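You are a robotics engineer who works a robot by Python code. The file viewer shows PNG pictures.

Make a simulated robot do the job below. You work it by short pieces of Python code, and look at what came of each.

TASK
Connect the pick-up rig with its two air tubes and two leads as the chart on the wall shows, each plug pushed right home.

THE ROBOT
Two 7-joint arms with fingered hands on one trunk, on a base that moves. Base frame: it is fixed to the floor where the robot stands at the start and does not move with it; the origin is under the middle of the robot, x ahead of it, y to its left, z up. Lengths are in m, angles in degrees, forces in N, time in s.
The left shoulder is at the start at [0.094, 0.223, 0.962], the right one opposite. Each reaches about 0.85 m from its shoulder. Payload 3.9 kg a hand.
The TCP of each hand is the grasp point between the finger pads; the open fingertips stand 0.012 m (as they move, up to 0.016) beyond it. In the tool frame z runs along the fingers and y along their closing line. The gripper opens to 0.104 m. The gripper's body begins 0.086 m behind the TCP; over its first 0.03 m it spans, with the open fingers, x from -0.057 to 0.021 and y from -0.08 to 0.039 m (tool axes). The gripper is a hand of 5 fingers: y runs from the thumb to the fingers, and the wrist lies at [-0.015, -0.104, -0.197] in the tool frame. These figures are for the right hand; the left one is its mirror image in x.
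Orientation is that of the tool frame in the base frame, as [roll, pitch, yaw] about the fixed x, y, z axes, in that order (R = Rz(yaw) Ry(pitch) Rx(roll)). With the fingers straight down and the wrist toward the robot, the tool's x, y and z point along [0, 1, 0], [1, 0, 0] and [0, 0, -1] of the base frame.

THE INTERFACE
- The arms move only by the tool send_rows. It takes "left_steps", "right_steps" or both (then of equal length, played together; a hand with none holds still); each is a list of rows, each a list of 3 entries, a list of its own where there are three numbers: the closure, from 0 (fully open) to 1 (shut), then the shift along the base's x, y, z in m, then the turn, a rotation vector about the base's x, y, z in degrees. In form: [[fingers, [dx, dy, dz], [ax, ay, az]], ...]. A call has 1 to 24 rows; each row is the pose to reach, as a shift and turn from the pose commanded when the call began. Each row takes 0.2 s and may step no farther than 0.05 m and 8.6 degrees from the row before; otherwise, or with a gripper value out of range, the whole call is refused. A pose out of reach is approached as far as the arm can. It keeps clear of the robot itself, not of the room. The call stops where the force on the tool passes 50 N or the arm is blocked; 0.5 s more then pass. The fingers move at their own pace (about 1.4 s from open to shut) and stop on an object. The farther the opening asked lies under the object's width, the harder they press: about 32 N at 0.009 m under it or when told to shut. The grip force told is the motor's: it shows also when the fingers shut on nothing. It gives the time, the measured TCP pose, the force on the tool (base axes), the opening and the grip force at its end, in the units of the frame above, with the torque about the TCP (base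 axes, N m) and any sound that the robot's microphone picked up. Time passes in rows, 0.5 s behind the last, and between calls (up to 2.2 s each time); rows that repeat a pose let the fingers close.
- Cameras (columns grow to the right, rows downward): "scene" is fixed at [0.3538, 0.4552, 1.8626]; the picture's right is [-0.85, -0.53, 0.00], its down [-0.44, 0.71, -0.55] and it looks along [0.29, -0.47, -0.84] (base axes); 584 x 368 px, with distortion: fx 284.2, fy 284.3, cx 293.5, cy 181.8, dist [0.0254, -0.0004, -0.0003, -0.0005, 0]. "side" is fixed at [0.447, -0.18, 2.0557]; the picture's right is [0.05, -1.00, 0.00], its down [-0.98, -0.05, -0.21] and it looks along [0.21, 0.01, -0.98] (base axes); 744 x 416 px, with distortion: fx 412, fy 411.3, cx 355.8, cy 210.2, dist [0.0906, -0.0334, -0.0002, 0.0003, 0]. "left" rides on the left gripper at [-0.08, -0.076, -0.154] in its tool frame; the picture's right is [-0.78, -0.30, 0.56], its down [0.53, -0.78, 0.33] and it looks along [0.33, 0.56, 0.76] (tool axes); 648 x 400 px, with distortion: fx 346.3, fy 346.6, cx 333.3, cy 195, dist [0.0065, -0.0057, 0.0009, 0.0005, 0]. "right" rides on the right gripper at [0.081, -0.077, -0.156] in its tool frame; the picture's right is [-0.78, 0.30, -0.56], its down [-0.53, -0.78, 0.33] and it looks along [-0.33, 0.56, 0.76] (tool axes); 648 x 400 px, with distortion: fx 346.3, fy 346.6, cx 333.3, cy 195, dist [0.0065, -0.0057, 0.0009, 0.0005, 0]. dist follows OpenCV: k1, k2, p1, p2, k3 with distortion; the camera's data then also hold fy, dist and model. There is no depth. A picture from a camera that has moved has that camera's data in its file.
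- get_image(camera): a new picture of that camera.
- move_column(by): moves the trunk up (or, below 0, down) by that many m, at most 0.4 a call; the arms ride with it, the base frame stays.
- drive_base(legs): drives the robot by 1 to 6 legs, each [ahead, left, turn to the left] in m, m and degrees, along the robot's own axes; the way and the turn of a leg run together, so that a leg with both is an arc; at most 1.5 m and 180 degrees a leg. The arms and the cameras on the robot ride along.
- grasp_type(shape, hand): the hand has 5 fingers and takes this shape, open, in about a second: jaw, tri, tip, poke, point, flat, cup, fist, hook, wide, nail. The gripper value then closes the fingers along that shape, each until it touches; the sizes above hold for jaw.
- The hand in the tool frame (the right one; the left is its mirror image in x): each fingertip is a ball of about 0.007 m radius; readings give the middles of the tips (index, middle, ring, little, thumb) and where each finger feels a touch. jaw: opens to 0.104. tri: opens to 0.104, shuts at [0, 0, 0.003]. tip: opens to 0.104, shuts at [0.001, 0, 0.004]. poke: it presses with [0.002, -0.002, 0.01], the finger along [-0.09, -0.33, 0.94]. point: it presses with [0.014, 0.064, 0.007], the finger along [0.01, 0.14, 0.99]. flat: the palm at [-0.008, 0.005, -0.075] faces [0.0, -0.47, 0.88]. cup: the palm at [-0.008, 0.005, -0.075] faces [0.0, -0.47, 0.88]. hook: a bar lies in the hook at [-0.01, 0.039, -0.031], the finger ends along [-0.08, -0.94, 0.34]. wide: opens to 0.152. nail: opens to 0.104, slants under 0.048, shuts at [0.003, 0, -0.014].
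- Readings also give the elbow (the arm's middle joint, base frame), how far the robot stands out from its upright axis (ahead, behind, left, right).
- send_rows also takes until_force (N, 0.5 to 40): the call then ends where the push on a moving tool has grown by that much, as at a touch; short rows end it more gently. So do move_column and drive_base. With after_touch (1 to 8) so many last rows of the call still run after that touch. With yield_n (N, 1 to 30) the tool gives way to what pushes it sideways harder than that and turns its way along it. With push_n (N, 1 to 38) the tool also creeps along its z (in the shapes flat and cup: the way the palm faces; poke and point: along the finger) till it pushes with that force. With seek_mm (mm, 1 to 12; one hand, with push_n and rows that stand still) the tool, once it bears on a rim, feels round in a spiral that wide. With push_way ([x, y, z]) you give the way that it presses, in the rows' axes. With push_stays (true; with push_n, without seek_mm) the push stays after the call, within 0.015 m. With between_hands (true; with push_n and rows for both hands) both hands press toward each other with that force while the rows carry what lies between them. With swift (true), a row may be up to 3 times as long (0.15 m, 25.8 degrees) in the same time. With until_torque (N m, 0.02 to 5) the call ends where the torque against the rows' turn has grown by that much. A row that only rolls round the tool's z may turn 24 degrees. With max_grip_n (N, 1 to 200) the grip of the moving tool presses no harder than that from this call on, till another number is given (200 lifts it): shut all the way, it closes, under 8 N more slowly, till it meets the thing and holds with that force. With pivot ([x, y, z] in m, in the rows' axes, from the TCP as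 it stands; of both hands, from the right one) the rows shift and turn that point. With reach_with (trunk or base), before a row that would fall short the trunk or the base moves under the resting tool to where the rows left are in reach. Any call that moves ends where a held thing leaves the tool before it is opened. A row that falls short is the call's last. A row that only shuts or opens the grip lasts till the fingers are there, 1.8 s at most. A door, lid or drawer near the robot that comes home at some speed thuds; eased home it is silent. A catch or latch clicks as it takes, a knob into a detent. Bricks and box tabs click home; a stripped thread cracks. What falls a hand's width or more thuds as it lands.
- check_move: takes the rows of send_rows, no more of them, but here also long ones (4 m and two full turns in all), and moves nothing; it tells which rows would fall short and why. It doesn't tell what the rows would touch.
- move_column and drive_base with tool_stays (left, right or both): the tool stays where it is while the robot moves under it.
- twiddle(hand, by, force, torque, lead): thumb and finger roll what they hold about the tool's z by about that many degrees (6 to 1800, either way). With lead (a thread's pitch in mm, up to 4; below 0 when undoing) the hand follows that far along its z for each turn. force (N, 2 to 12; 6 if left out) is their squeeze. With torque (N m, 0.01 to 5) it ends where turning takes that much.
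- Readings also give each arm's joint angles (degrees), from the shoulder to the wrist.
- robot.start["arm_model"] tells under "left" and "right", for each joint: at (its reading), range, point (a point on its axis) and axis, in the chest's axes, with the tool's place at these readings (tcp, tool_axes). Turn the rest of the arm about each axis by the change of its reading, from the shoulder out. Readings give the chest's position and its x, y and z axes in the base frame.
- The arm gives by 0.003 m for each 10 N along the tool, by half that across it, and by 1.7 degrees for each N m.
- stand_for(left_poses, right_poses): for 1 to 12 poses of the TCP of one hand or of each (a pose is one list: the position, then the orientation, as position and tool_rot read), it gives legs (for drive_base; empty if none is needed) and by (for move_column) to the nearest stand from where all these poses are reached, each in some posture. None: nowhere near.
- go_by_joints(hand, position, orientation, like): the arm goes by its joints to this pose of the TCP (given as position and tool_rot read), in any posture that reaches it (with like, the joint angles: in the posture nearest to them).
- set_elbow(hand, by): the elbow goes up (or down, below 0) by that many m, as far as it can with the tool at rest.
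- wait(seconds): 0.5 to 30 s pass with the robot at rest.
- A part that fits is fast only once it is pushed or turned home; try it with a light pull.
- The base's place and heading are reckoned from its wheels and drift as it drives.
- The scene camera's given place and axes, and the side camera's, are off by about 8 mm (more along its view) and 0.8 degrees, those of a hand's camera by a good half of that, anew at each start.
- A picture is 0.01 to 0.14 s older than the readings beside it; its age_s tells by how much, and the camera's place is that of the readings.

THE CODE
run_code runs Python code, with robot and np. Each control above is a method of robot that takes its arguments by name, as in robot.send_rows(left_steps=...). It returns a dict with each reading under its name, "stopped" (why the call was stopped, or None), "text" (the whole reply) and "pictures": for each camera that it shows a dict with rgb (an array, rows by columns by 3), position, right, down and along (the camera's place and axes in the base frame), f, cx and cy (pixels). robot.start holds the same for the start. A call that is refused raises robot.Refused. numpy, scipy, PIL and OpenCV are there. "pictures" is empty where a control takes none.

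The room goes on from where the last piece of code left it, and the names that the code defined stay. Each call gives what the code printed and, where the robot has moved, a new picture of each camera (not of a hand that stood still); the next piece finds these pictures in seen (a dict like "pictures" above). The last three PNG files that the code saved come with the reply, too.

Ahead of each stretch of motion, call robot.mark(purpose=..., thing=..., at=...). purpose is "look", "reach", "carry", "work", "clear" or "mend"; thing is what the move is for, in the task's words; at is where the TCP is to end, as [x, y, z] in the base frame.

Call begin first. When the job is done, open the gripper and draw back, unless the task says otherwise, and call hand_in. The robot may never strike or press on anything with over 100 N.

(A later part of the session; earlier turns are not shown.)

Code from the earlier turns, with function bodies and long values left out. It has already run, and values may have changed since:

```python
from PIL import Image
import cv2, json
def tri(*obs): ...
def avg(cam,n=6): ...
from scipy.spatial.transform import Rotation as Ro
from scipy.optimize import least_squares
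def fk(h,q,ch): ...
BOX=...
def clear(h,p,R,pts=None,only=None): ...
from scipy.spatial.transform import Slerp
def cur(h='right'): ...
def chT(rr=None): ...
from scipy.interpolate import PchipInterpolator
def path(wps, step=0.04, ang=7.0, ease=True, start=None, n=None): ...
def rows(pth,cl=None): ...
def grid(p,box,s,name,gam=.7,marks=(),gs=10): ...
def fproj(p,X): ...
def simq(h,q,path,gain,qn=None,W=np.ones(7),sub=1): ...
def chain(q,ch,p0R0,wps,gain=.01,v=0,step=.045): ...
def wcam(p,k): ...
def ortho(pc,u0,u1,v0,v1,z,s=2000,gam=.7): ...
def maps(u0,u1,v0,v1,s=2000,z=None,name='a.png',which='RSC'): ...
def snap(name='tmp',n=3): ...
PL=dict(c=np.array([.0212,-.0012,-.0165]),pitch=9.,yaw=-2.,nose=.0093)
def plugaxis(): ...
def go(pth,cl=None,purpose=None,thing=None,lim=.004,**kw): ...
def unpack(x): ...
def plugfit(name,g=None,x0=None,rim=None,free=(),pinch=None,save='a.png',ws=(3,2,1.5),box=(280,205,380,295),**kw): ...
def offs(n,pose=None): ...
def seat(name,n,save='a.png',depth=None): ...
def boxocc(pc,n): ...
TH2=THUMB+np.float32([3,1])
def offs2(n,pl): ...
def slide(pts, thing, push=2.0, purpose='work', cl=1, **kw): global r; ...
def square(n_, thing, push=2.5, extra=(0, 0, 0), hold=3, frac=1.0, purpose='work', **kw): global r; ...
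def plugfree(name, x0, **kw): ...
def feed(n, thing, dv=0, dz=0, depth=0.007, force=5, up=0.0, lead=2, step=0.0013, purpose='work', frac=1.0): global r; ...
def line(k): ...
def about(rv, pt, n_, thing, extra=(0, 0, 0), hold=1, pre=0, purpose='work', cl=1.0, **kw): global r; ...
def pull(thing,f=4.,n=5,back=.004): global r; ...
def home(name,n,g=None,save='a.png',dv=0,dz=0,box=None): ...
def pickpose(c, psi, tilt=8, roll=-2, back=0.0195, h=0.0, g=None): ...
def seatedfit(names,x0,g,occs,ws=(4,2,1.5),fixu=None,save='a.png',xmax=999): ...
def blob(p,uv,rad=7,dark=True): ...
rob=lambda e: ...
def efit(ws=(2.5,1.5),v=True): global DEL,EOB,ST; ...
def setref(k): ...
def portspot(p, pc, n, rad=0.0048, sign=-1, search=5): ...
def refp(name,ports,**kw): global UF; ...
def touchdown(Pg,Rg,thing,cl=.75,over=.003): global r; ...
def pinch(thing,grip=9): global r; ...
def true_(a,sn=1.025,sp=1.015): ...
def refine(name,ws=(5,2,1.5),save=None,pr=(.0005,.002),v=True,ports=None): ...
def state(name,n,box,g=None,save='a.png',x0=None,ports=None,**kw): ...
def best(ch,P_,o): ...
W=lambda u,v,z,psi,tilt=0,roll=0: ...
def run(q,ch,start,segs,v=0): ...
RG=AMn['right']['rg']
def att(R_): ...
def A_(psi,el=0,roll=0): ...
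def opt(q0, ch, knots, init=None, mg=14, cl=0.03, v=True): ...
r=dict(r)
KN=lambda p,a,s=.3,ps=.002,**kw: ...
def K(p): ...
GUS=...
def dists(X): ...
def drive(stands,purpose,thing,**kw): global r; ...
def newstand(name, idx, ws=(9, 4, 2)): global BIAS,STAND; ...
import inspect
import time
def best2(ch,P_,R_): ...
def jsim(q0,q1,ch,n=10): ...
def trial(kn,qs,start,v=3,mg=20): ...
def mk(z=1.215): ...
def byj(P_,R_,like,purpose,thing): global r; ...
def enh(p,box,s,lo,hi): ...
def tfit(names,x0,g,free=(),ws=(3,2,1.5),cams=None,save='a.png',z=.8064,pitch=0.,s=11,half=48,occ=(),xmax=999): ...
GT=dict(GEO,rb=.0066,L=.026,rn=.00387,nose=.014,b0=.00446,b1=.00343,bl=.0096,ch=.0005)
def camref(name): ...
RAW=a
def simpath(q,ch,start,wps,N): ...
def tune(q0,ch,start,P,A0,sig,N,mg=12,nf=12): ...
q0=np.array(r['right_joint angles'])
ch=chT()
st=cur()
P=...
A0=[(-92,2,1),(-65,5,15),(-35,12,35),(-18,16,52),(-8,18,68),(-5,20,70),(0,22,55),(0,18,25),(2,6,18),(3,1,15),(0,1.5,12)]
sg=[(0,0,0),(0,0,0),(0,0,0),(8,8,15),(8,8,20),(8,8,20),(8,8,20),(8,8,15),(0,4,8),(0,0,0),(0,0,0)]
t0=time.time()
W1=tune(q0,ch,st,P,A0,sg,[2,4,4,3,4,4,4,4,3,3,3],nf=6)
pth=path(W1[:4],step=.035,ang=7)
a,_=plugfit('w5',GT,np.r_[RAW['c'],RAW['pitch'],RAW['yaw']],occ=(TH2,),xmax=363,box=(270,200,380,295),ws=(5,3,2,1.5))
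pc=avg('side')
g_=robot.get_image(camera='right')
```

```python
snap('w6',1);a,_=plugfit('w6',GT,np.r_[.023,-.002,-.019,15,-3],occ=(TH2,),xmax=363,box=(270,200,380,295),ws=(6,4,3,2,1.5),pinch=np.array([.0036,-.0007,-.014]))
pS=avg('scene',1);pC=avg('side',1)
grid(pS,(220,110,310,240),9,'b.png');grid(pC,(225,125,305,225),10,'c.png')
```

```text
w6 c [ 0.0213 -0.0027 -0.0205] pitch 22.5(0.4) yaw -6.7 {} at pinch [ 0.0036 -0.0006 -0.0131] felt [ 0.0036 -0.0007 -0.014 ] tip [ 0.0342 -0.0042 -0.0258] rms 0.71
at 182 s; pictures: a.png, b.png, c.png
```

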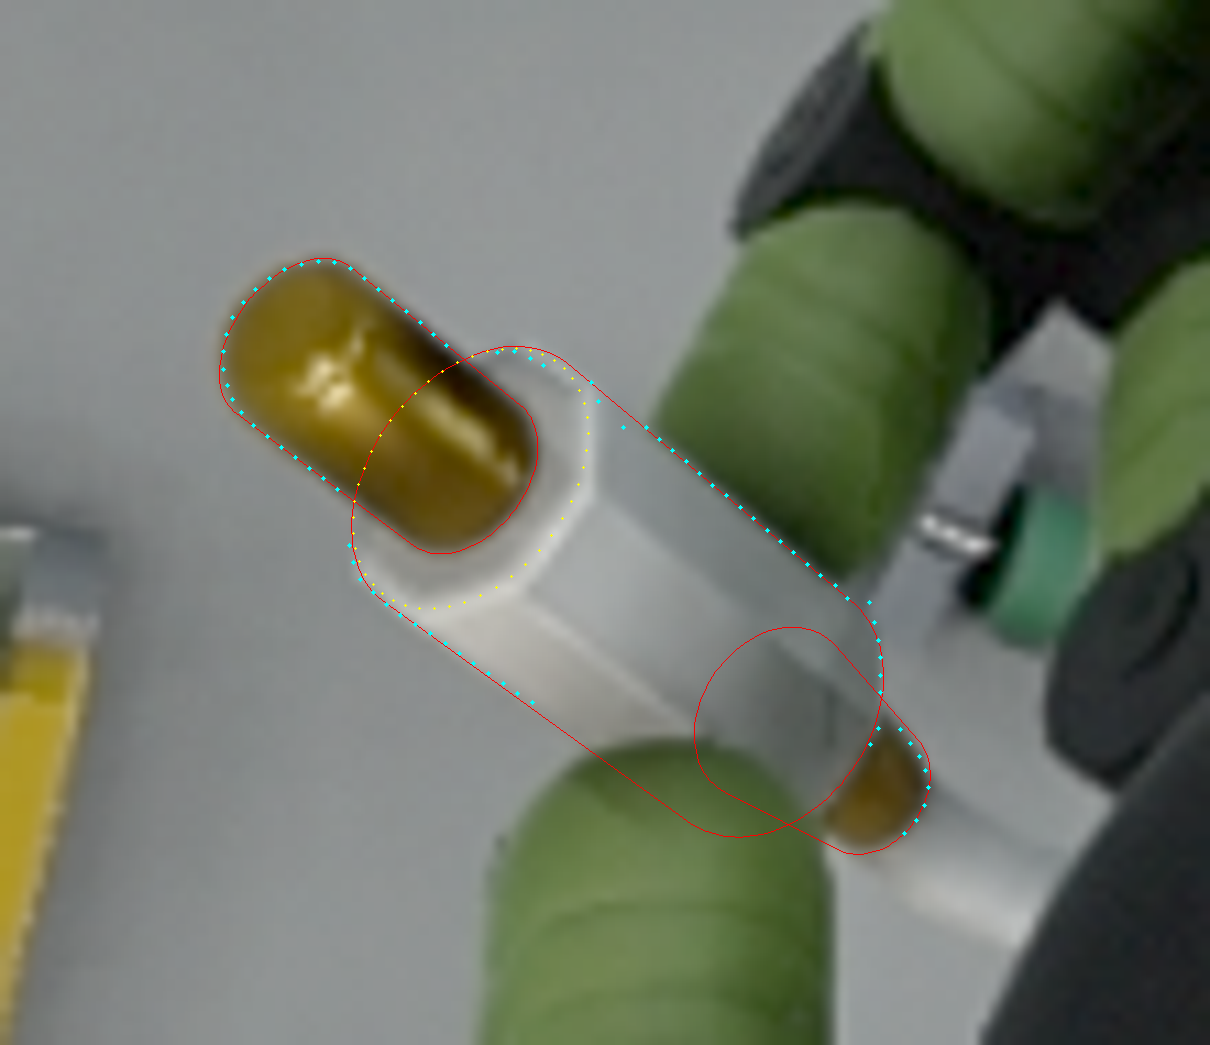

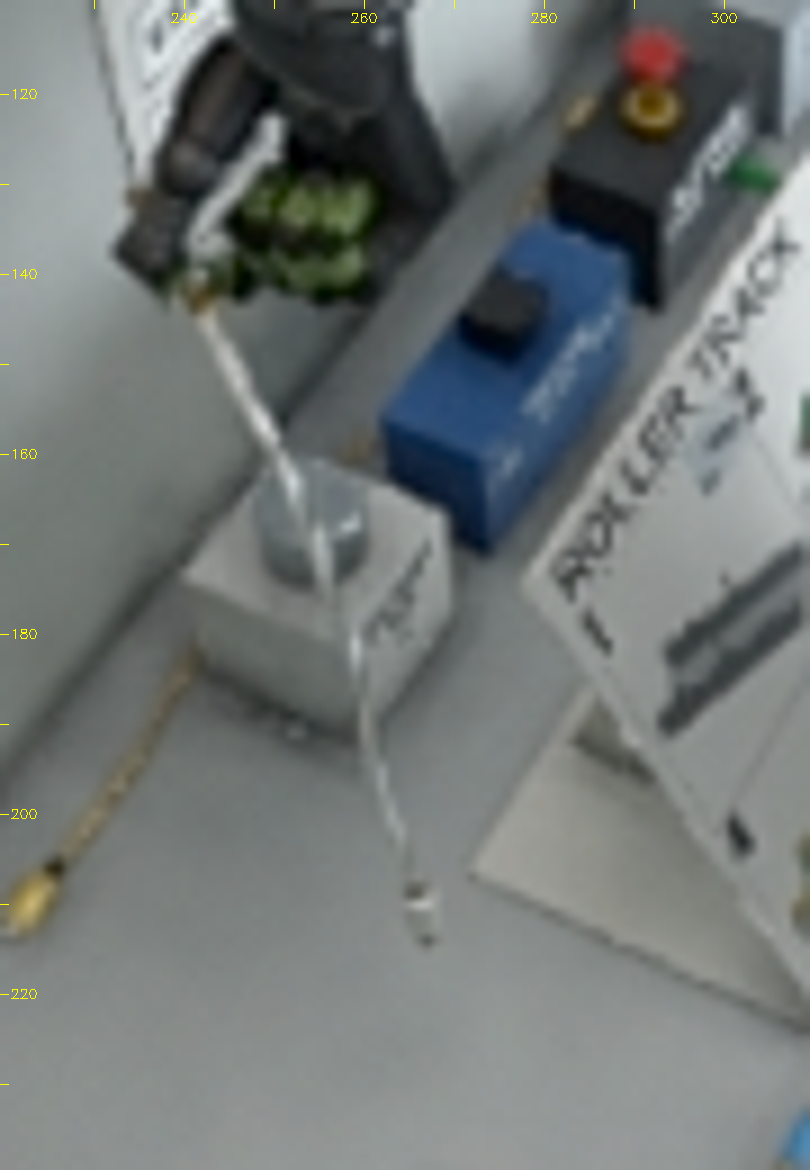

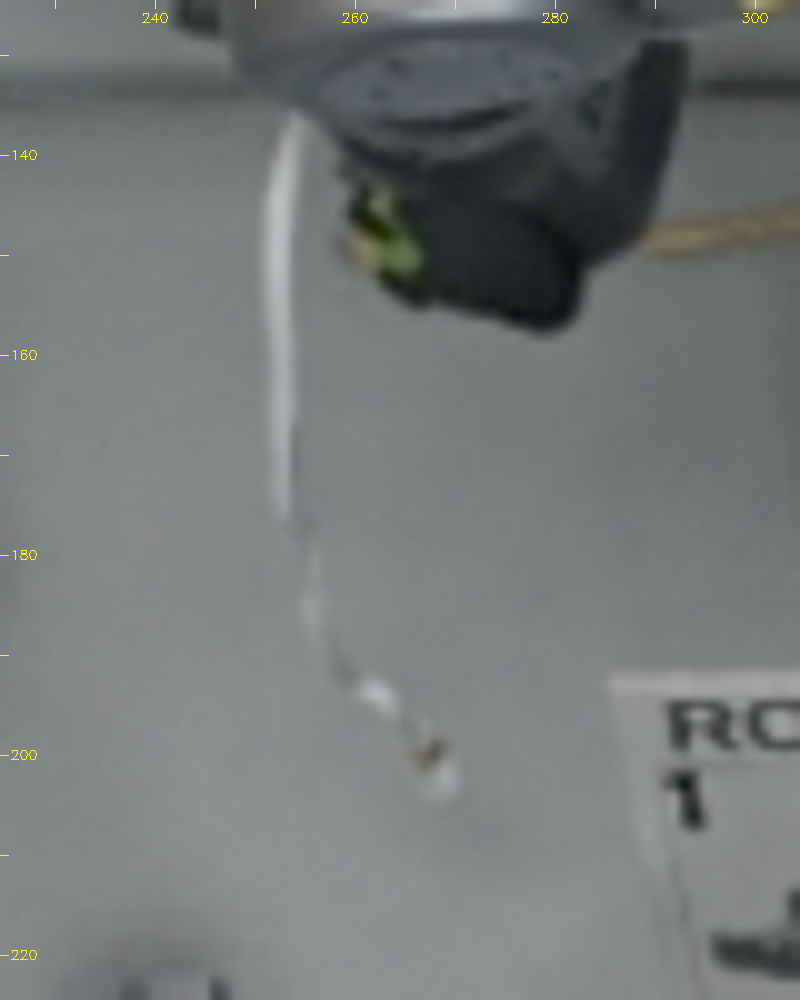

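```python
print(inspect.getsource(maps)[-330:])
cS=wcam(pC,'S');cC=wcam(pS,'C')
E1,e_=tri((cS,(268,202)),(cC,(266.3,211)));print('far plug centre',E1,e_)
P_,R_=cur();RAW=a;PL.update(true_(a,1.005,1.003));ax=R_@plugaxis();pin=P_+R_@[.0036,-.0007,-.0135];print('pinch',pin.round(3),'axis',ax.round(2))
from scipy.optimize import minimize
def hang(pin,ax,Lg,mp=.6,L=.312,n=12,th0=None):
    # planar heavy elastica; Lg = gravito-bending length; mp = plug weight / tube weight
    h=np.array([-ax[0],-ax[1],0]);h/=np.linalg.norm(h);a0=np.arctan2(np.hypot(ax[0],ax[1]),ax[2]);ds=L/n;ls=np.r_[[ds]*n,.023]
    def E(th):
        t=np.r_[th,th[-1]];z=-np.cumsum(ls*np.cos(t));zc=z+ls*np.cos(t)/2;d=np.diff(np.r_[a0,th]);k=np.r_[2,np.ones(n-1)]
        return (Lg**3*(k*d**2).sum()/(2*ds)+ds*zc[:-1].sum()+mp*L*z[-1])*100
    th=minimize(E,np.linspace(a0,0,n)*.6,method='BFGS').x;t=np.r_[th,th[-1]];b=pin-ax*.016
    X=b+np.cumsum(ls*np.sin(t))[:,None]*h+np.cumsum(-ls*np.cos(t))[:,None]*[0,0,1];mom=Lg**3*2*(a0-th[0])/ds
    return np.vstack([b,X]),mom
for Lg in (.08,.10,.12,.14):
    X,m_=hang(pin,ax,Lg);print(Lg,X[-1].round(3),round(m_,4),fproj(cS,X[[2,4,6,8]]).round(0).tolist(),fproj(cC,X[[2,4,6,8]]).round(0).tolist())
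```

```text
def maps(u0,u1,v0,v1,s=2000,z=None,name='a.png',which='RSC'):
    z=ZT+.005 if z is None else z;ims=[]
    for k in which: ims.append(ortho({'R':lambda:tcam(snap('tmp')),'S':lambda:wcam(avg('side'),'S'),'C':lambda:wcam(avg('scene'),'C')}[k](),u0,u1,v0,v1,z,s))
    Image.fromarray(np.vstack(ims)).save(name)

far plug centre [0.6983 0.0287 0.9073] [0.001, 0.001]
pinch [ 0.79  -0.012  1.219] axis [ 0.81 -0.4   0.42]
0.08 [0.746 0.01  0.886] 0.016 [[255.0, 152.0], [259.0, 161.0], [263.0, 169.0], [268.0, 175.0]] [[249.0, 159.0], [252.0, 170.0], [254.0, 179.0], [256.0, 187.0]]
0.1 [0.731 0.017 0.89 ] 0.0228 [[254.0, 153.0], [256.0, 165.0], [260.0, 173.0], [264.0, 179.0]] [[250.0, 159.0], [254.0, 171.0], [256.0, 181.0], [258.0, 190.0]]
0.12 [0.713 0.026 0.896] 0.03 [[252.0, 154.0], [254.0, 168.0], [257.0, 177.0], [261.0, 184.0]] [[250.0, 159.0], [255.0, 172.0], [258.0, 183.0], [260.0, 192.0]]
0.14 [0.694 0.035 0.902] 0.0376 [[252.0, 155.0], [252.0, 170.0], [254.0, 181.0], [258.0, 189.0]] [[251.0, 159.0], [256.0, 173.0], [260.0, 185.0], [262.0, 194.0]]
at 182 s; pictures: none, as the robot has not moved
```

```python
As=np.radians(np.arange(0,101,10.));TB=[]
for a0 in As:
    X,m_=hang(np.zeros(3),np.array([np.sin(a0)+1e-6,0,np.cos(a0)]),.135);e=X[-1]+(X[-1]-X[-2])/.023*.027;TB.append([-e[0],e[2],m_])
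TB=np.array(TB);print(TB.round(3))
from scipy.interpolate import CubicSpline
TBs=CubicSpline(As,TB)
def fartip(p_,R_):
    ax=R_@plugaxis();pin=p_+R_@[.0036,-.0007,-.0135];o,d,m_=TBs(np.arctan2(np.hypot(ax[0],ax[1]),ax[2]));h=-ax[:2]/np.linalg.norm(ax[:2]);return pin+np.r_[h*o,d],m_
def tune2(q0,ch,start,X0,SG,N,extra,mg=12,nf=8):
    X0=np.array(X0,float);SG=np.array(SG,float);m=SG>0;sc=np.tile([.002,.002,.002,1,1,1],(len(X0),1))[m]
    def mkw(x):
        A=X0.copy();A[m]=x*sc;return [(a[:3],A_(*a[3:])) for a in A],A
    def res(x):
        w,A=mkw(x);Q=simpath(q0,ch,start,w,N);dq=np.diff(np.vstack([q0,Q]),axis=0);cl=[]
        for q in Q[1::2]:
            p,R,pts,_=fk('right',q,ch);cl.append(max(0,.035-clear('right',p,R,pts,only=('fore','elbow','upper','wrist','cam'))[0]))
        return np.r_[(x*sc-X0[m])/SG[m],np.maximum(0,mg-np.minimum(Q-RG[:,0],RG[:,1]-Q)).ravel()/3,dq.ravel()/9,extra(w)]
    s_=least_squares(res,X0[m]/sc,x_scale=10,max_nfev=nf,jac=lambda x:(lambda f0:np.array([(res(x+e*.5)-f0)/.5 for e in np.eye(len(x))]).T)(res(x)));w,A=mkw(s_.x)
    for a_,(p_,R_) in zip(A,w):print('  ',a_[:3].round(3),a_[3:].round(0),fartip(p_,R_)[0].round(3),round(fartip(p_,R_)[1],3))
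    return w
q0=np.array(r['right_joint angles']);ch=chT();st=cur()
X0=[(.80,-.11,1.225,10,25,50),(.805,-.22,1.23,25,35,55),(.805,-.34,1.23,35,40,45),(.80,-.46,1.23,35,40,30),(.77,-.57,1.185,30,35,15),(.775,-.52,1.08,22,22,12),(.785,-.43,.98,10,6,14),(.776,-.35,.89,2,1.5,12)]
SG=[(.02,0,.02,25,15,25)]*4+[(.02,.02,0,20,12,20),(0,0,0,8,6,8),(0,0,0,0,0,0),(0,0,0,0,0,0)]
def extra(w):
    o=[]
    for i,(p_,R_) in enumerate(w[:5]):
        e,m_=fartip(p_,R_);o+=[max(0,m_-.025)/.002]+([(e[0]-.762)/.005,min(0,e[2]-.87)/.005] if i<4 else [(e[0]-.725)/.005,(e[1]+.62)/.005])
    return o
t0=time.time();W2=tune2(q0,ch,st,X0,SG,[3,3,3,3,3,3,3,3],extra,nf=7);print(time.time()-t0);print(chain(q0,ch,st,W2,v=2))
```

```text
[[ 0.    -0.378  0.   ]
 [ 0.017 -0.377  0.006]
 [ 0.034 -0.375  0.011]
 [ 0.05  -0.371  0.017]
 [ 0.066 -0.365  0.023]
 [ 0.082 -0.358  0.028]
 [ 0.096 -0.35   0.033]
 [ 0.11  -0.34   0.038]
 [ 0.122 -0.329  0.043]
 [ 0.134 -0.317  0.047]
 [ 0.144 -0.305  0.051]]
   [ 0.831 -0.11   1.227] [24. 29. 57.] [ 0.76  -0.124  0.874] 0.026
   [ 0.822 -0.22   1.228] [19. 42. 75.] [ 0.761 -0.218  0.868] 0.023
   [ 0.809 -0.34   1.233] [15. 50. 69.] [ 0.762 -0.333  0.869] 0.018
   [ 0.809 -0.46   1.231] [24. 43. 36.] [ 0.763 -0.474  0.869] 0.015
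   [ 0.798 -0.579  1.185] [25. 19. 11.] [ 0.728 -0.617  0.839] 0.027
   [ 0.775 -0.52   1.08 ] [17.  7. 19.] [ 0.685 -0.549  0.744] 0.033
   [ 0.785 -0.43   0.98 ] [10.  6. 14.] [ 0.692 -0.45   0.645] 0.034
   [ 0.776 -0.35   0.89 ] [ 2.  2. 12.] [ 0.676 -0.358  0.559] 0.036
35.11484694480896
   0 [ 0.8  -0.    1.21] [ 129.   46. -114.  103.  -74.   80.   17.] [ 0.76 -0.38  1.41] (0.073, 'cam', 'wall')
   2 [ 0.82 -0.03  1.22] [ 130.   55. -113.  108.  -81.   78.    3.] [ 0.77 -0.43  1.38] (0.057, 'cam', 'wall')
   4 [ 0.83 -0.07  1.22] [ 131.   67. -112.  115.  -86.   76.  -14.] [ 0.76 -0.49  1.35] (0.05, 'cam', 'wall')
   6 [ 0.83 -0.11  1.23] [ 131.   82. -109.  120.  -88.   73.  -33.] [ 0.74 -0.55  1.3 ] (0.05, 'cam', 'wall')
   8 [ 0.82 -0.19  1.23] [ 132.  107. -105.  128.  -86.   67.  -51.] [ 0.67 -0.62  1.21] (0.064, 'cam', 'wall')
   10 [ 0.81 -0.28  1.23] [132. 124. -95. 132. -83.  72. -65.] [ 0.59 -0.65  1.15] (0.095, 'cam', 'wall')
   12 [ 0.81 -0.35  1.23] [130. 134. -84. 132. -82.  80. -74.] [ 0.54 -0.66  1.12] (0.127, 'cam', 'wall')
   14 [ 0.81 -0.42  1.23] [122. 135. -72. 131. -85.  89. -75.] [ 0.52 -0.67  1.15] (0.142, 'cam', 'wall')
   16 [ 0.81 -0.47  1.23] [114. 136. -64. 129. -90.  96. -78.] [ 0.5  -0.68  1.18] (0.147, 'cam', 'wall')
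   18 [ 0.81 -0.54  1.21] [106. 139. -61. 125. -96. 101. -85.] [ 0.48 -0.69  1.21] (0.134, 'cam', 'wall')
   20 [ 0.8  -0.58  1.19] [  98.  141.  -64.  127. -105.  102.  -86.] [ 0.47 -0.69  1.23] (0.12, 'cam', 'wall')
   22 [ 0.78 -0.55  1.13] [  95.  139.  -74.  131. -104.  102.  -75.] [ 0.48 -0.69  1.24] (0.103, 'cam', 'wall')
   24 [ 0.78 -0.5   1.05] [  92.  132.  -88.  135. -108.   99.  -56.] [ 0.52 -0.69  1.25] (0.088, 'cam', 'wall')
   26 [ 0.78 -0.44  0.99] [  88.  116. -101.  136. -116.   96.  -32.] [ 0.6  -0.67  1.26] (0.077, 'cam', 'wall')
   28 [ 0.78 -0.39  0.93] [  85.   98. -110.  131. -116.   93.  -12.] [ 0.69 -0.61  1.26] (0.051, 'wrist', 'sheet')
   30 [ 0.78 -0.35  0.89] [  81.   85. -114.  124. -113.   89.   -1.] [ 0.74 -0.56  1.24] (0.025, 'wrist', 'sheet')
(array([  80.5028,   85.1042, -113.6459,  123.9749, -112.6217,   88.5915,   -0.5595]), (0.025, 'wrist', 'sheet'), 6, np.float64(0.0))
at 182 s; pictures: none, as the robot has not moved
```

```python
from scipy.spatial.transform import RotationSpline
def path2(wps,N,r0=5,r1=5,step=.04,ang=7.,start=None):
    p0,R0_=start or cur();ps=[p0]+[np.array(w[0],float) for w in wps];Rs=[R0_]+[w[1] for w in wps]
    seg=[max(np.linalg.norm(ps[i+1]-ps[i])/step,np.degrees(Ro.from_matrix(Rs[i+1]@Rs[i].T).magnitude())/ang,1e-3) for i in range(len(wps))]
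    s=np.r_[0,np.cumsum(seg)];fp=PchipInterpolator(s,np.array(ps));sl=Slerp(s,Ro.from_matrix(np.array(Rs)));i=np.arange(N)+.5
    w=np.minimum(1,np.minimum(i/r0,(N-i)/r1));t=np.clip(np.cumsum(w)/w.sum()*s[-1],0,s[-1]);out=[(fp(k),sl(k).as_matrix()) for k in t]
    pp=np.array([p0]+[o[0] for o in out]);aa=[np.degrees(Ro.from_matrix(a_[1]@b_[1].T).magnitude()) for a_,b_ in zip(out,[(p0,R0_)]+out)]
    print('   max step %.3f turn %.1f'%(np.linalg.norm(np.diff(pp,axis=0),axis=1).max(),max(aa)));return out
def said(): print('   ',[x for x in r['text'].split('\n') if not x.startswith(('left','right','trunk','robot','stands','chest','time'))])
def chk(pth,cl=1.):
    c_=robot.check_move(right_steps=rows(pth,[cl]*len(pth)));print('   check:',c_['text'][:600])
pth=path2(W2[:5],24,4,4,ang=9.)
print([fartip(*p)[0].round(2).tolist() for p in pth[::2]]);chk(pth)
```

```text
max step 0.038 turn 8.0
[[0.7, 0.03, 0.87], [0.71, 0.01, 0.88], [0.73, -0.04, 0.88], [0.75, -0.1, 0.88], [0.76, -0.16, 0.87], [0.76, -0.22, 0.87], [0.76, -0.29, 0.87], [0.76, -0.36, 0.87], [0.76, -0.44, 0.87], [0.76, -0.52, 0.87], [0.74, -0.58, 0.85], [0.73, -0.61, 0.84]]
   check: every row is in reach
right fingertips at the last pose, as now bent (base frame): [[0.839, -0.532, 1.197], [0.815, -0.542, 1.236], [0.799, -0.55, 1.237], [0.787, -0.556, 1.238], [0.825, -0.514, 1.201]]
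at 182 s; pictures: scene, side
```

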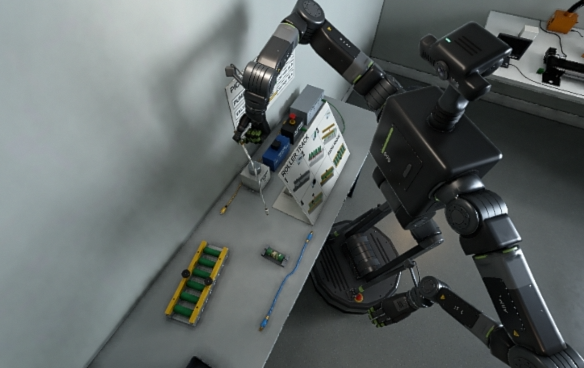

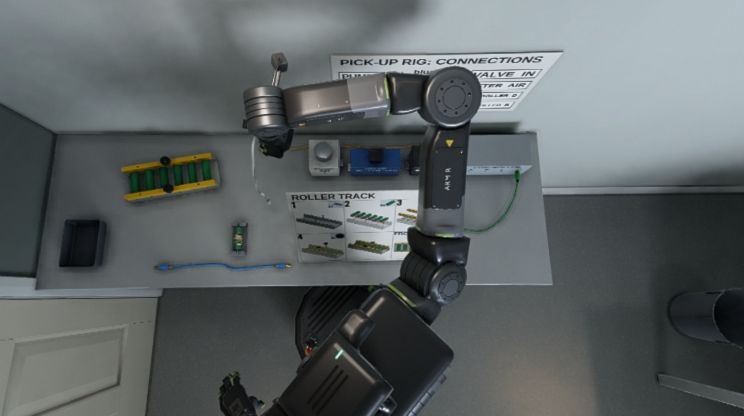

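```python
go(pth,[1.]*len(pth),'carry','white tube');said()
snap('w7',1);a,_=plugfit('w7',GT,np.r_[RAW['c'],RAW['pitch'],RAW['yaw']],occ=(TH2,),xmax=363,box=(270,200,380,295),ws=(6,4,3,2,1.5),pinch=np.array([.0036,-.0007,-.014]))
pS=avg('scene',1);pC=avg('side',1)
Image.fromarray(pC['rgb']).crop((380,60,600,290)).resize((1100,1150),Image.BICUBIC).save('b.png')
Image.fromarray(pS['rgb']).crop((240,30,420,220)).resize((1080,1140),Image.BICUBIC).save('c.png')
```

```text
t 187.9 stopped None | pos [0.8333, -0.522, 1.1845] T [ 0.7978 -0.5747  1.1845] rot [-169.3, -18.8, 28.6] F [-0.6, -0.1, -0.7] w 0.0072 13.8 q [101.2, 138.8, -65.1, 127.5, -107.2, 105.7, -85.7] el [0.5243, -0.6534, 1.2263] chest [0.2952, -0.224, 1.2612]
    right_touch : [[0.0034, 0.0048, -0.0134], None, None, None, [0.0035, -0.0077, -0.0152]]
    right joints allow a turn about the tool's z of : [220.0, -70.0]
   now [ 0.7982 -0.5782  1.1845] aim [ 0.7982 -0.5786  1.185 ] elbow [ 0.48 -0.7   1.22] (0.203, 'wrist', 'wall')
    []
w7 c [ 0.0221 -0.0015 -0.0228] pitch 26.4(0.6) yaw -3.2 {} at pinch [ 0.0036 -0.0005 -0.0136] felt [ 0.0036 -0.0007 -0.014 ] tip [ 0.0346 -0.0022 -0.0291] rms 1.05
at 190 s; pictures: scene, right, side, a.png, b.png, c.png
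```

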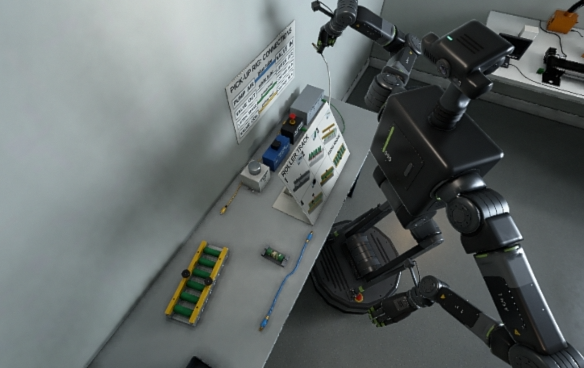

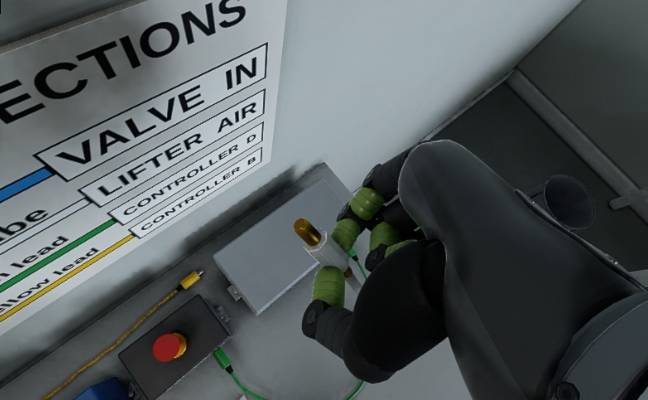

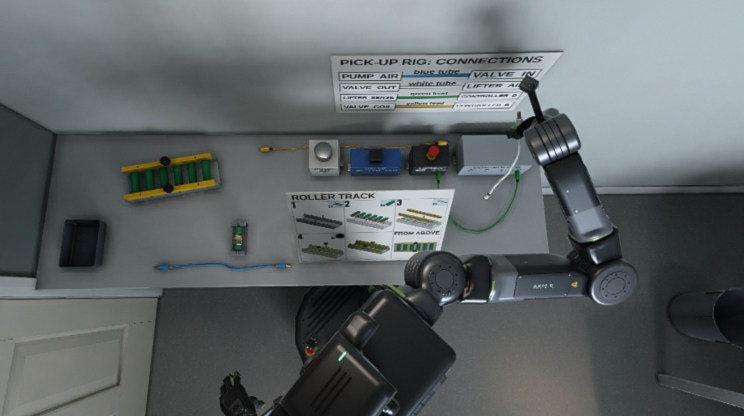

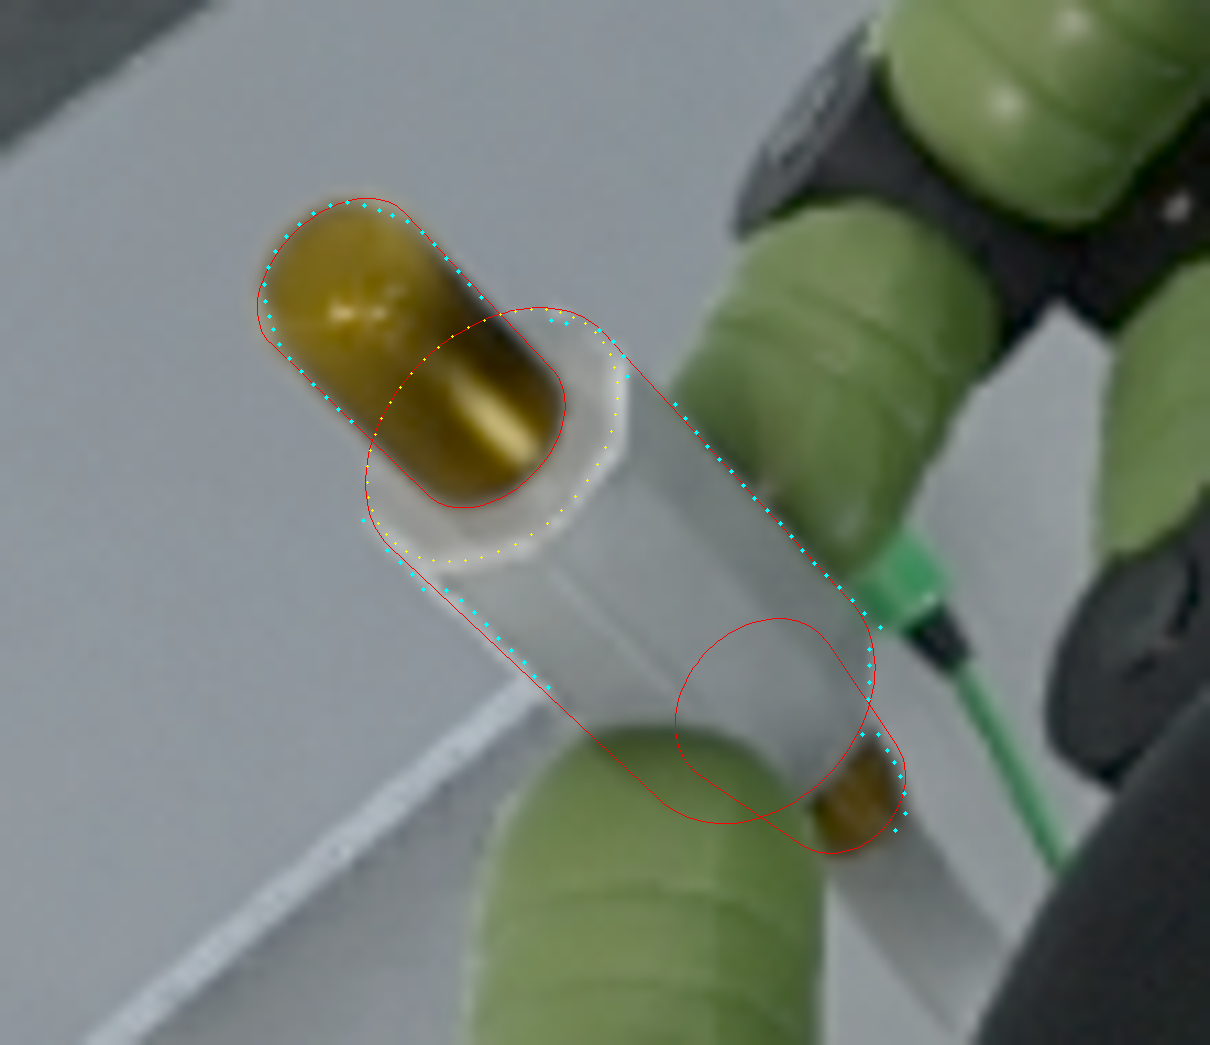

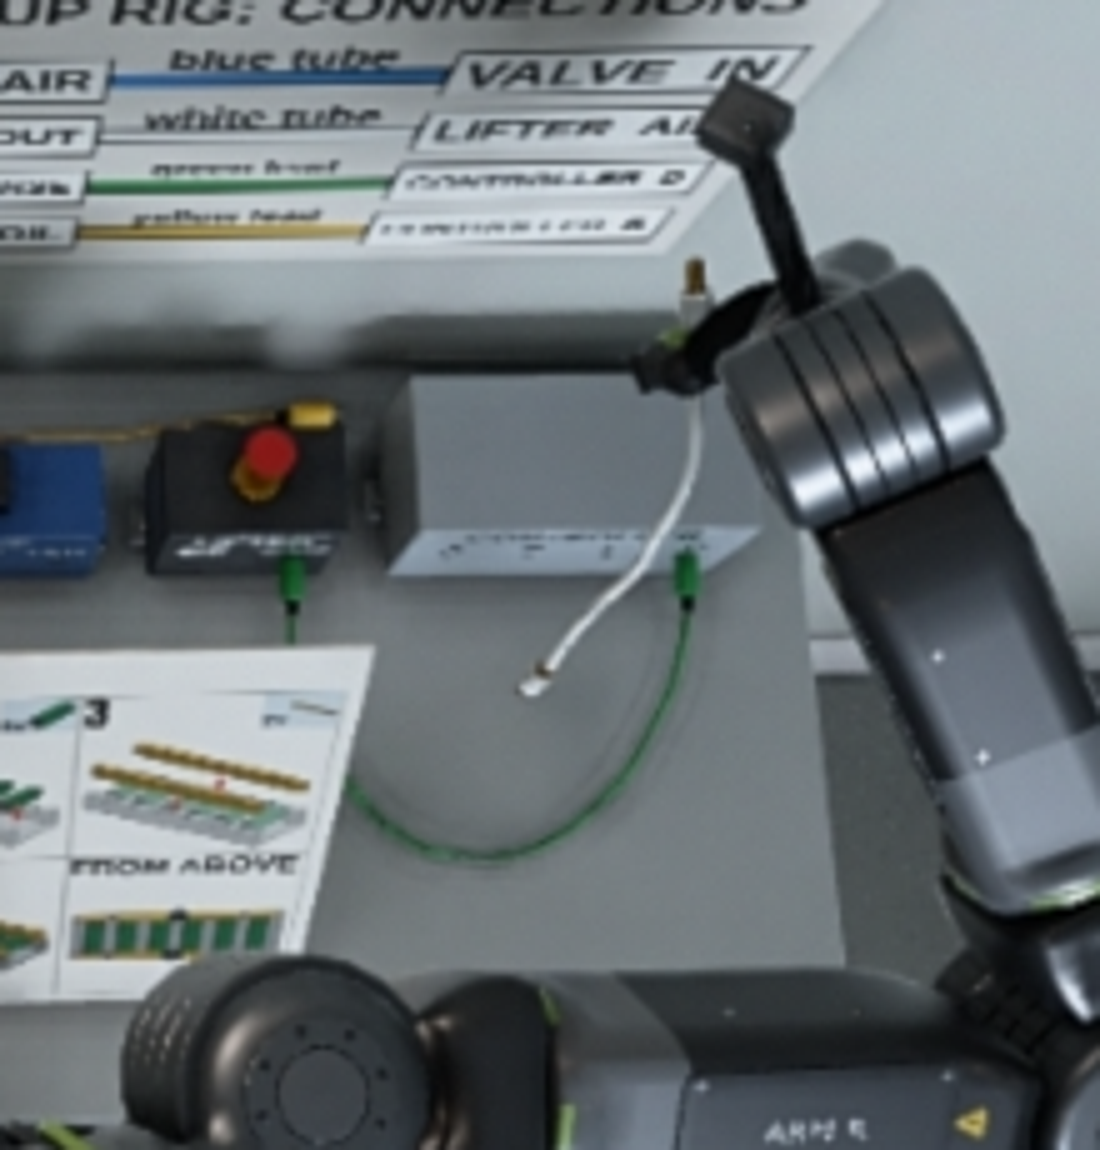

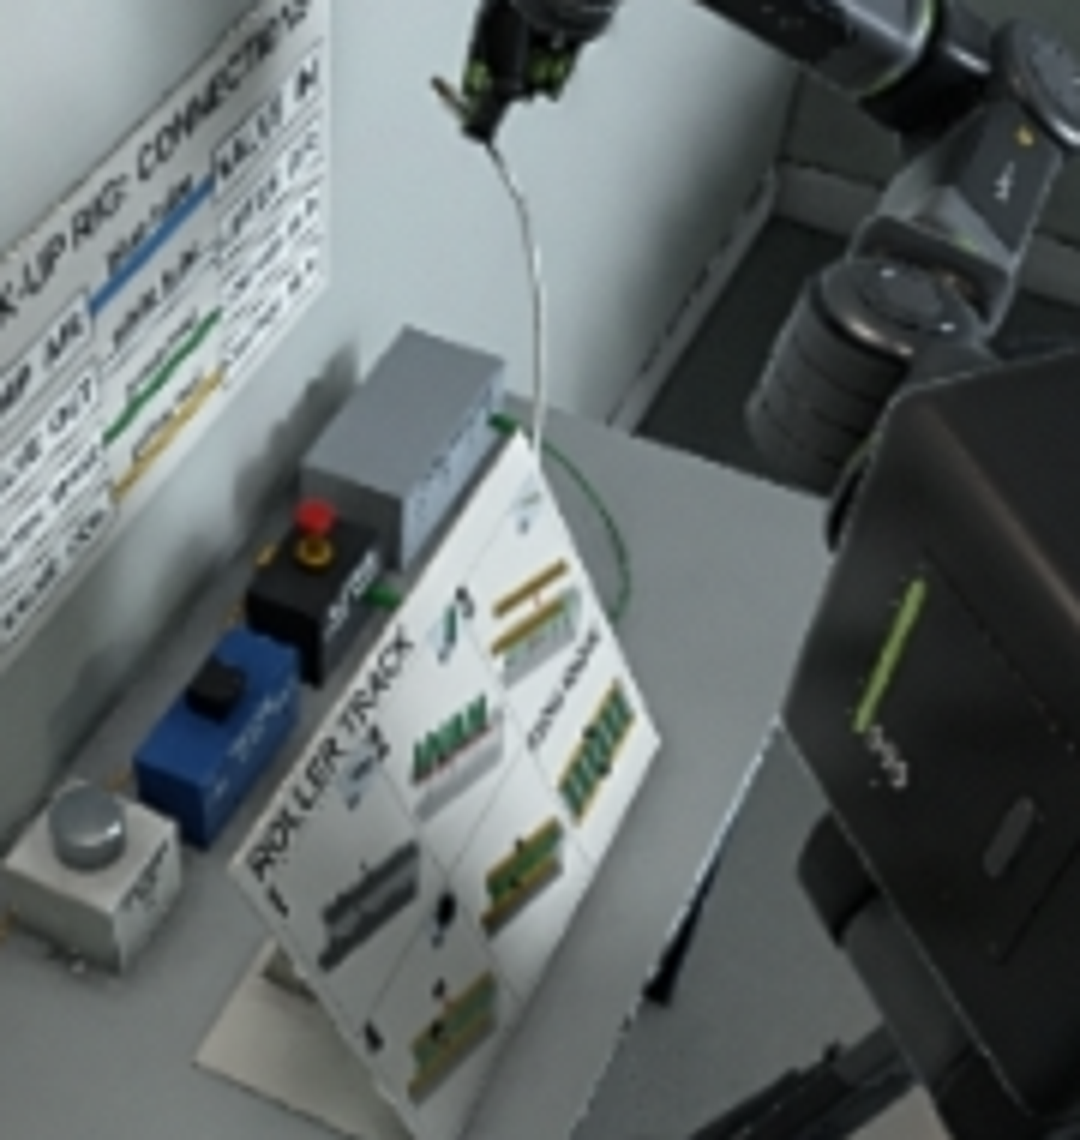

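```python
class Rod:
    def __init__(s,Lg=.135,L=.312,n=12,mp=.6,nose=.014,rt=.003,mu=.6):
        s.n=n;s.ds=L/n;s.EI=Lg**3;s.ex=np.array([.026,.026+nose]);s.w=np.r_[[s.ds]*(n-1),s.ds/2+mp*L/2,mp*L/2,0];s.rad=np.r_[[rt]*(n-1),.0065,.0065,.003];s.mu=mu;s.D=None;s.X=None;s.N=np.zeros(n+2)
    def nodes(s,D,b):
        D=D/np.linalg.norm(D,axis=-1,keepdims=True);X=b+np.cumsum(D*s.ds,-2);return D,np.concatenate([X,X[...,-1:,:]+D[...,-1:,:]*s.ex[:,None]],-2)
    def pen(s,X):
        g=np.where((X[...,0]<.733)&(X[...,1]>-.467)&(X[...,1]<-.048),.8032,.7997);return np.maximum(0,g+s.rad-X[...,2])
    def E(s,D0,b,d0):
        D,X=s.nodes(D0,b);e=s.EI/(2*s.ds)*((np.diff(D,axis=-2)**2).sum((-1,-2))+2*((D[...,0,:]-d0)**2).sum(-1))+(X[...,2]-.8)@s.w+100*(s.pen(X)**2).sum(-1)+1e-3*((np.linalg.norm(D0,axis=-1)-1)**2).sum(-1)
        Y=np.concatenate([X,(X[...,1:,:]+X[...,:-1,:])/2,(X[...,1:,:]*3+X[...,:-1,:])/4,(X[...,1:,:]+3*X[...,:-1,:])/4],-2)
        for a_,b_ in GUS:
            ue=a_[0]+(Y[...,2]-a_[2])*(b_[0]-a_[0])/(b_[2]-a_[2]);d=np.hypot(np.maximum(0,Y[...,0]-ue),Y[...,1]-a_[1]);e=e+100*(np.maximum(0,.007-d)**2*(Y[...,2]<b_[2])).sum(-1)
        for k in('pump','valve','lifter','ctl'):
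            lo,hi=BOX[k];e=e+100*(np.maximum(0,np.minimum(X-np.array(lo)+.003,np.array(hi)+.003-X).min(-1))**2).sum(-1)
        if s.X is not None:e=e+(s.mu*s.N*np.sqrt(((X-s.X)[...,:2]**2).sum(-1)+.0004**2)).sum(-1)+.02*(((X-s.X)**2).sum(-1)).sum(-1)
        return e*1000
    def step(s,pin,ax,it=200):
        b=pin-ax*.016;d0=-ax
        if s.D is None:s.D=np.tile([0,0,-1.],(s.n,1))+d0*np.linspace(1,0,s.n)[:,None]**2
        I=np.eye(3*s.n).reshape(-1,s.n,3)*1e-5
        def fg(x):
            D=x.reshape(s.n,3);e=s.E(np.concatenate([D[None],D+I,D-I]),b,d0);return e[0],(e[1:3*s.n+1]-e[3*s.n+1:])/2e-5
        for k in range(2):
            s.D,X=s.nodes(minimize(fg,s.D.ravel(),jac=True,method='BFGS',options=dict(maxiter=it,gtol=1e-3)).x.reshape(s.n,3),b);s.N=(s.N+200*s.pen(X))/2
        s.X=X;s.b=b;s.M=2*s.EI/s.ds*np.cross(d0,s.D[0]);return X
    def far(s):
        d=s.D[-1];return s.X[-2].round(3),round(np.degrees(np.arctan2(d[1],d[0]))),round(np.degrees(np.arcsin(d[2])))
def lay(pth,rod=None,v=3,**kw):
    rod=rod or Rod(**kw);H=[]
    for i,(p_,R_) in enumerate(pth):
        X=rod.step(p_+R_@[.0036,-.0007,-.0135],R_@plugaxis());H.append(np.vstack([rod.b,X]))
        if v and(i%v==0 or i==len(pth)-1):print('  ',i,p_.round(3),att(R_),'far',*rod.far(),'M tool',(R_.T@rod.M).round(3))
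    return rod,H
def drawlay(Hs,name,u0=.5,u1=.95,v0=-.8,v1=-.15,s=1700):
    im=ortho(wcam(avg('side',1),'S'),u0,u1,v0,v1,.803,s);f_=lambda X:np.c_[(v1-X[:,1])*s,(u1-X[:,0])*s].astype(np.int32)
    for H,col in zip(Hs,((255,0,0),(0,255,255),(255,0,255),(255,255,0))):
        for X in H[::4]:cv2.polylines(im,[f_(X)],False,col,1)
        cv2.polylines(im,[f_(H[-1])],False,col,3)
    for a_,b_ in GUS:cv2.polylines(im,[f_(np.array([a_,a_-[.15,0,0]]))],False,(0,0,255),3)
    Image.fromarray(im).save(name)
RAW=dict(a);RAW['pitch']=28.;PL.update(true_(a,1.005,1.003));PL['pitch']=28.
st=cur();Hs=[]
cands=[[((.775,-.52,1.08),A_(17,7,19)),((.785,-.43,.98),A_(10,6,14)),((.776,-.35,.89),A_(2,1.5,12)),((.762,-.332,.82),A_(0,1.5,10))],
       [((.795,-.575,1.15),A_(10,20,14)),((.79,-.50,1.11),A_(0,12,16)),((.787,-.41,1.0),A_(0,5,14)),((.776,-.345,.89),A_(0,1.5,12)),((.762,-.332,.82),A_(0,1.5,10))]]
for wp in cands:
    t0=time.time();rod,H=lay([st]+path(wp,step=.015,ease=False));Hs.append(H);print(time.time()-t0)
drawlay(Hs,'a.png')
```

```text
0 [ 0.798 -0.578  1.184] [25, 19, 11] far [ 0.732 -0.606  0.859] -159 -88 M tool [-0.001  0.024 -0.005]
   3 [ 0.786 -0.56   1.145] [22, 15, 14] far [ 0.714 -0.586  0.823] -155 -87 M tool [-0.003  0.025 -0.007]
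   6 [ 0.777 -0.539  1.108] [19, 10, 17] far [ 0.707 -0.584  0.813] -21 -65 M tool [-0.     0.009 -0.001]
   9 [ 0.775 -0.515  1.073] [17, 7, 19] far [ 0.705 -0.58   0.81 ] -36 -42 M tool [0.003 0.007 0.004]
   12 [ 0.778 -0.487  1.04 ] [14, 7, 17] far [ 0.705 -0.577  0.806] -51 -23 M tool [0.005 0.009 0.009]
   15 [ 0.783 -0.456  1.008] [12, 6, 15] far [ 0.706 -0.578  0.804] -60 -7 M tool [0.006 0.011 0.01 ]
   18 [ 0.785 -0.426  0.976] [10, 6, 14] far [ 0.705 -0.579  0.805] -63 1 M tool [0.006 0.011 0.01 ]
   21 [ 0.783 -0.394  0.945] [7, 4, 13] far [ 0.704 -0.582  0.806] -65 4 M tool [0.004 0.011 0.006]
   24 [ 0.779 -0.363  0.913] [4, 3, 13] far [ 0.699 -0.59   0.806] -70 3 M tool [0.001 0.011 0.   ]
   27 [ 0.774 -0.345  0.877] [2, 1, 12] far [ 0.695 -0.6    0.806] -71 3 M tool [-0.007  0.003 -0.013]
   30 [ 0.765 -0.334  0.835] [0, 1, 10] far [ 0.691 -0.61   0.806] -70 1 M tool [-0.013 -0.01  -0.023]
   31 [ 0.762 -0.332  0.82 ] [0, 2, 10] far [ 0.69  -0.611  0.806] -70 1 M tool [-0.013 -0.02  -0.022]
8.80719780921936
   0 [ 0.798 -0.578  1.184] [25, 19, 11] far [ 0.732 -0.606  0.859] -159 -88 M tool [-0.001  0.024 -0.005]
   3 [ 0.794 -0.572  1.144] [9, 19, 14] far [ 0.724 -0.58   0.818] -168 -88 M tool [-0.003  0.023 -0.007]
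   6 [ 0.791 -0.53   1.124] [3, 15, 15] far [ 0.72  -0.576  0.814] -62 -69 M tool [-0.002  0.015 -0.005]
   9 [ 0.79  -0.489  1.101] [0, 11, 16] far [ 0.72  -0.572  0.812] -70 -51 M tool [-0.002  0.016 -0.004]
   12 [ 0.789 -0.459  1.069] [0, 9, 15] far [ 0.719 -0.57   0.808] -71 -32 M tool [-0.     0.015 -0.002]
   15 [ 0.788 -0.432  1.032] [0, 7, 15] far [ 0.718 -0.569  0.805] -71 -16 M tool [ 0.001  0.015 -0.   ]
   18 [ 0.787 -0.406  0.995] [0, 5, 14] far [ 0.718 -0.57   0.804] -70 -4 M tool [ 0.001  0.015 -0.   ]
   21 [ 0.784 -0.38   0.957] [0, 4, 13] far [ 0.718 -0.572  0.806] -67 4 M tool [-0.002  0.014 -0.005]
   24 [ 0.78  -0.356  0.919] [0, 2, 12] far [ 0.707 -0.606  0.806] -76 3 M tool [-0.011  0.015 -0.022]
   27 [ 0.774 -0.342  0.878] [0, 2, 12] far [ 0.7   -0.608  0.806] -80 3 M tool [-0.008  0.008 -0.016]
   30 [ 0.765 -0.333  0.835] [0, 2, 10] far [ 0.699 -0.61   0.806] -74 1 M tool [-0.009 -0.009 -0.016]
   31 [ 0.762 -0.332  0.82 ] [0, 2, 10] far [ 0.7   -0.611  0.806] -70 1 M tool [-0.012 -0.02  -0.021]
7.196089029312134
at 190 s; pictures: a.png
```

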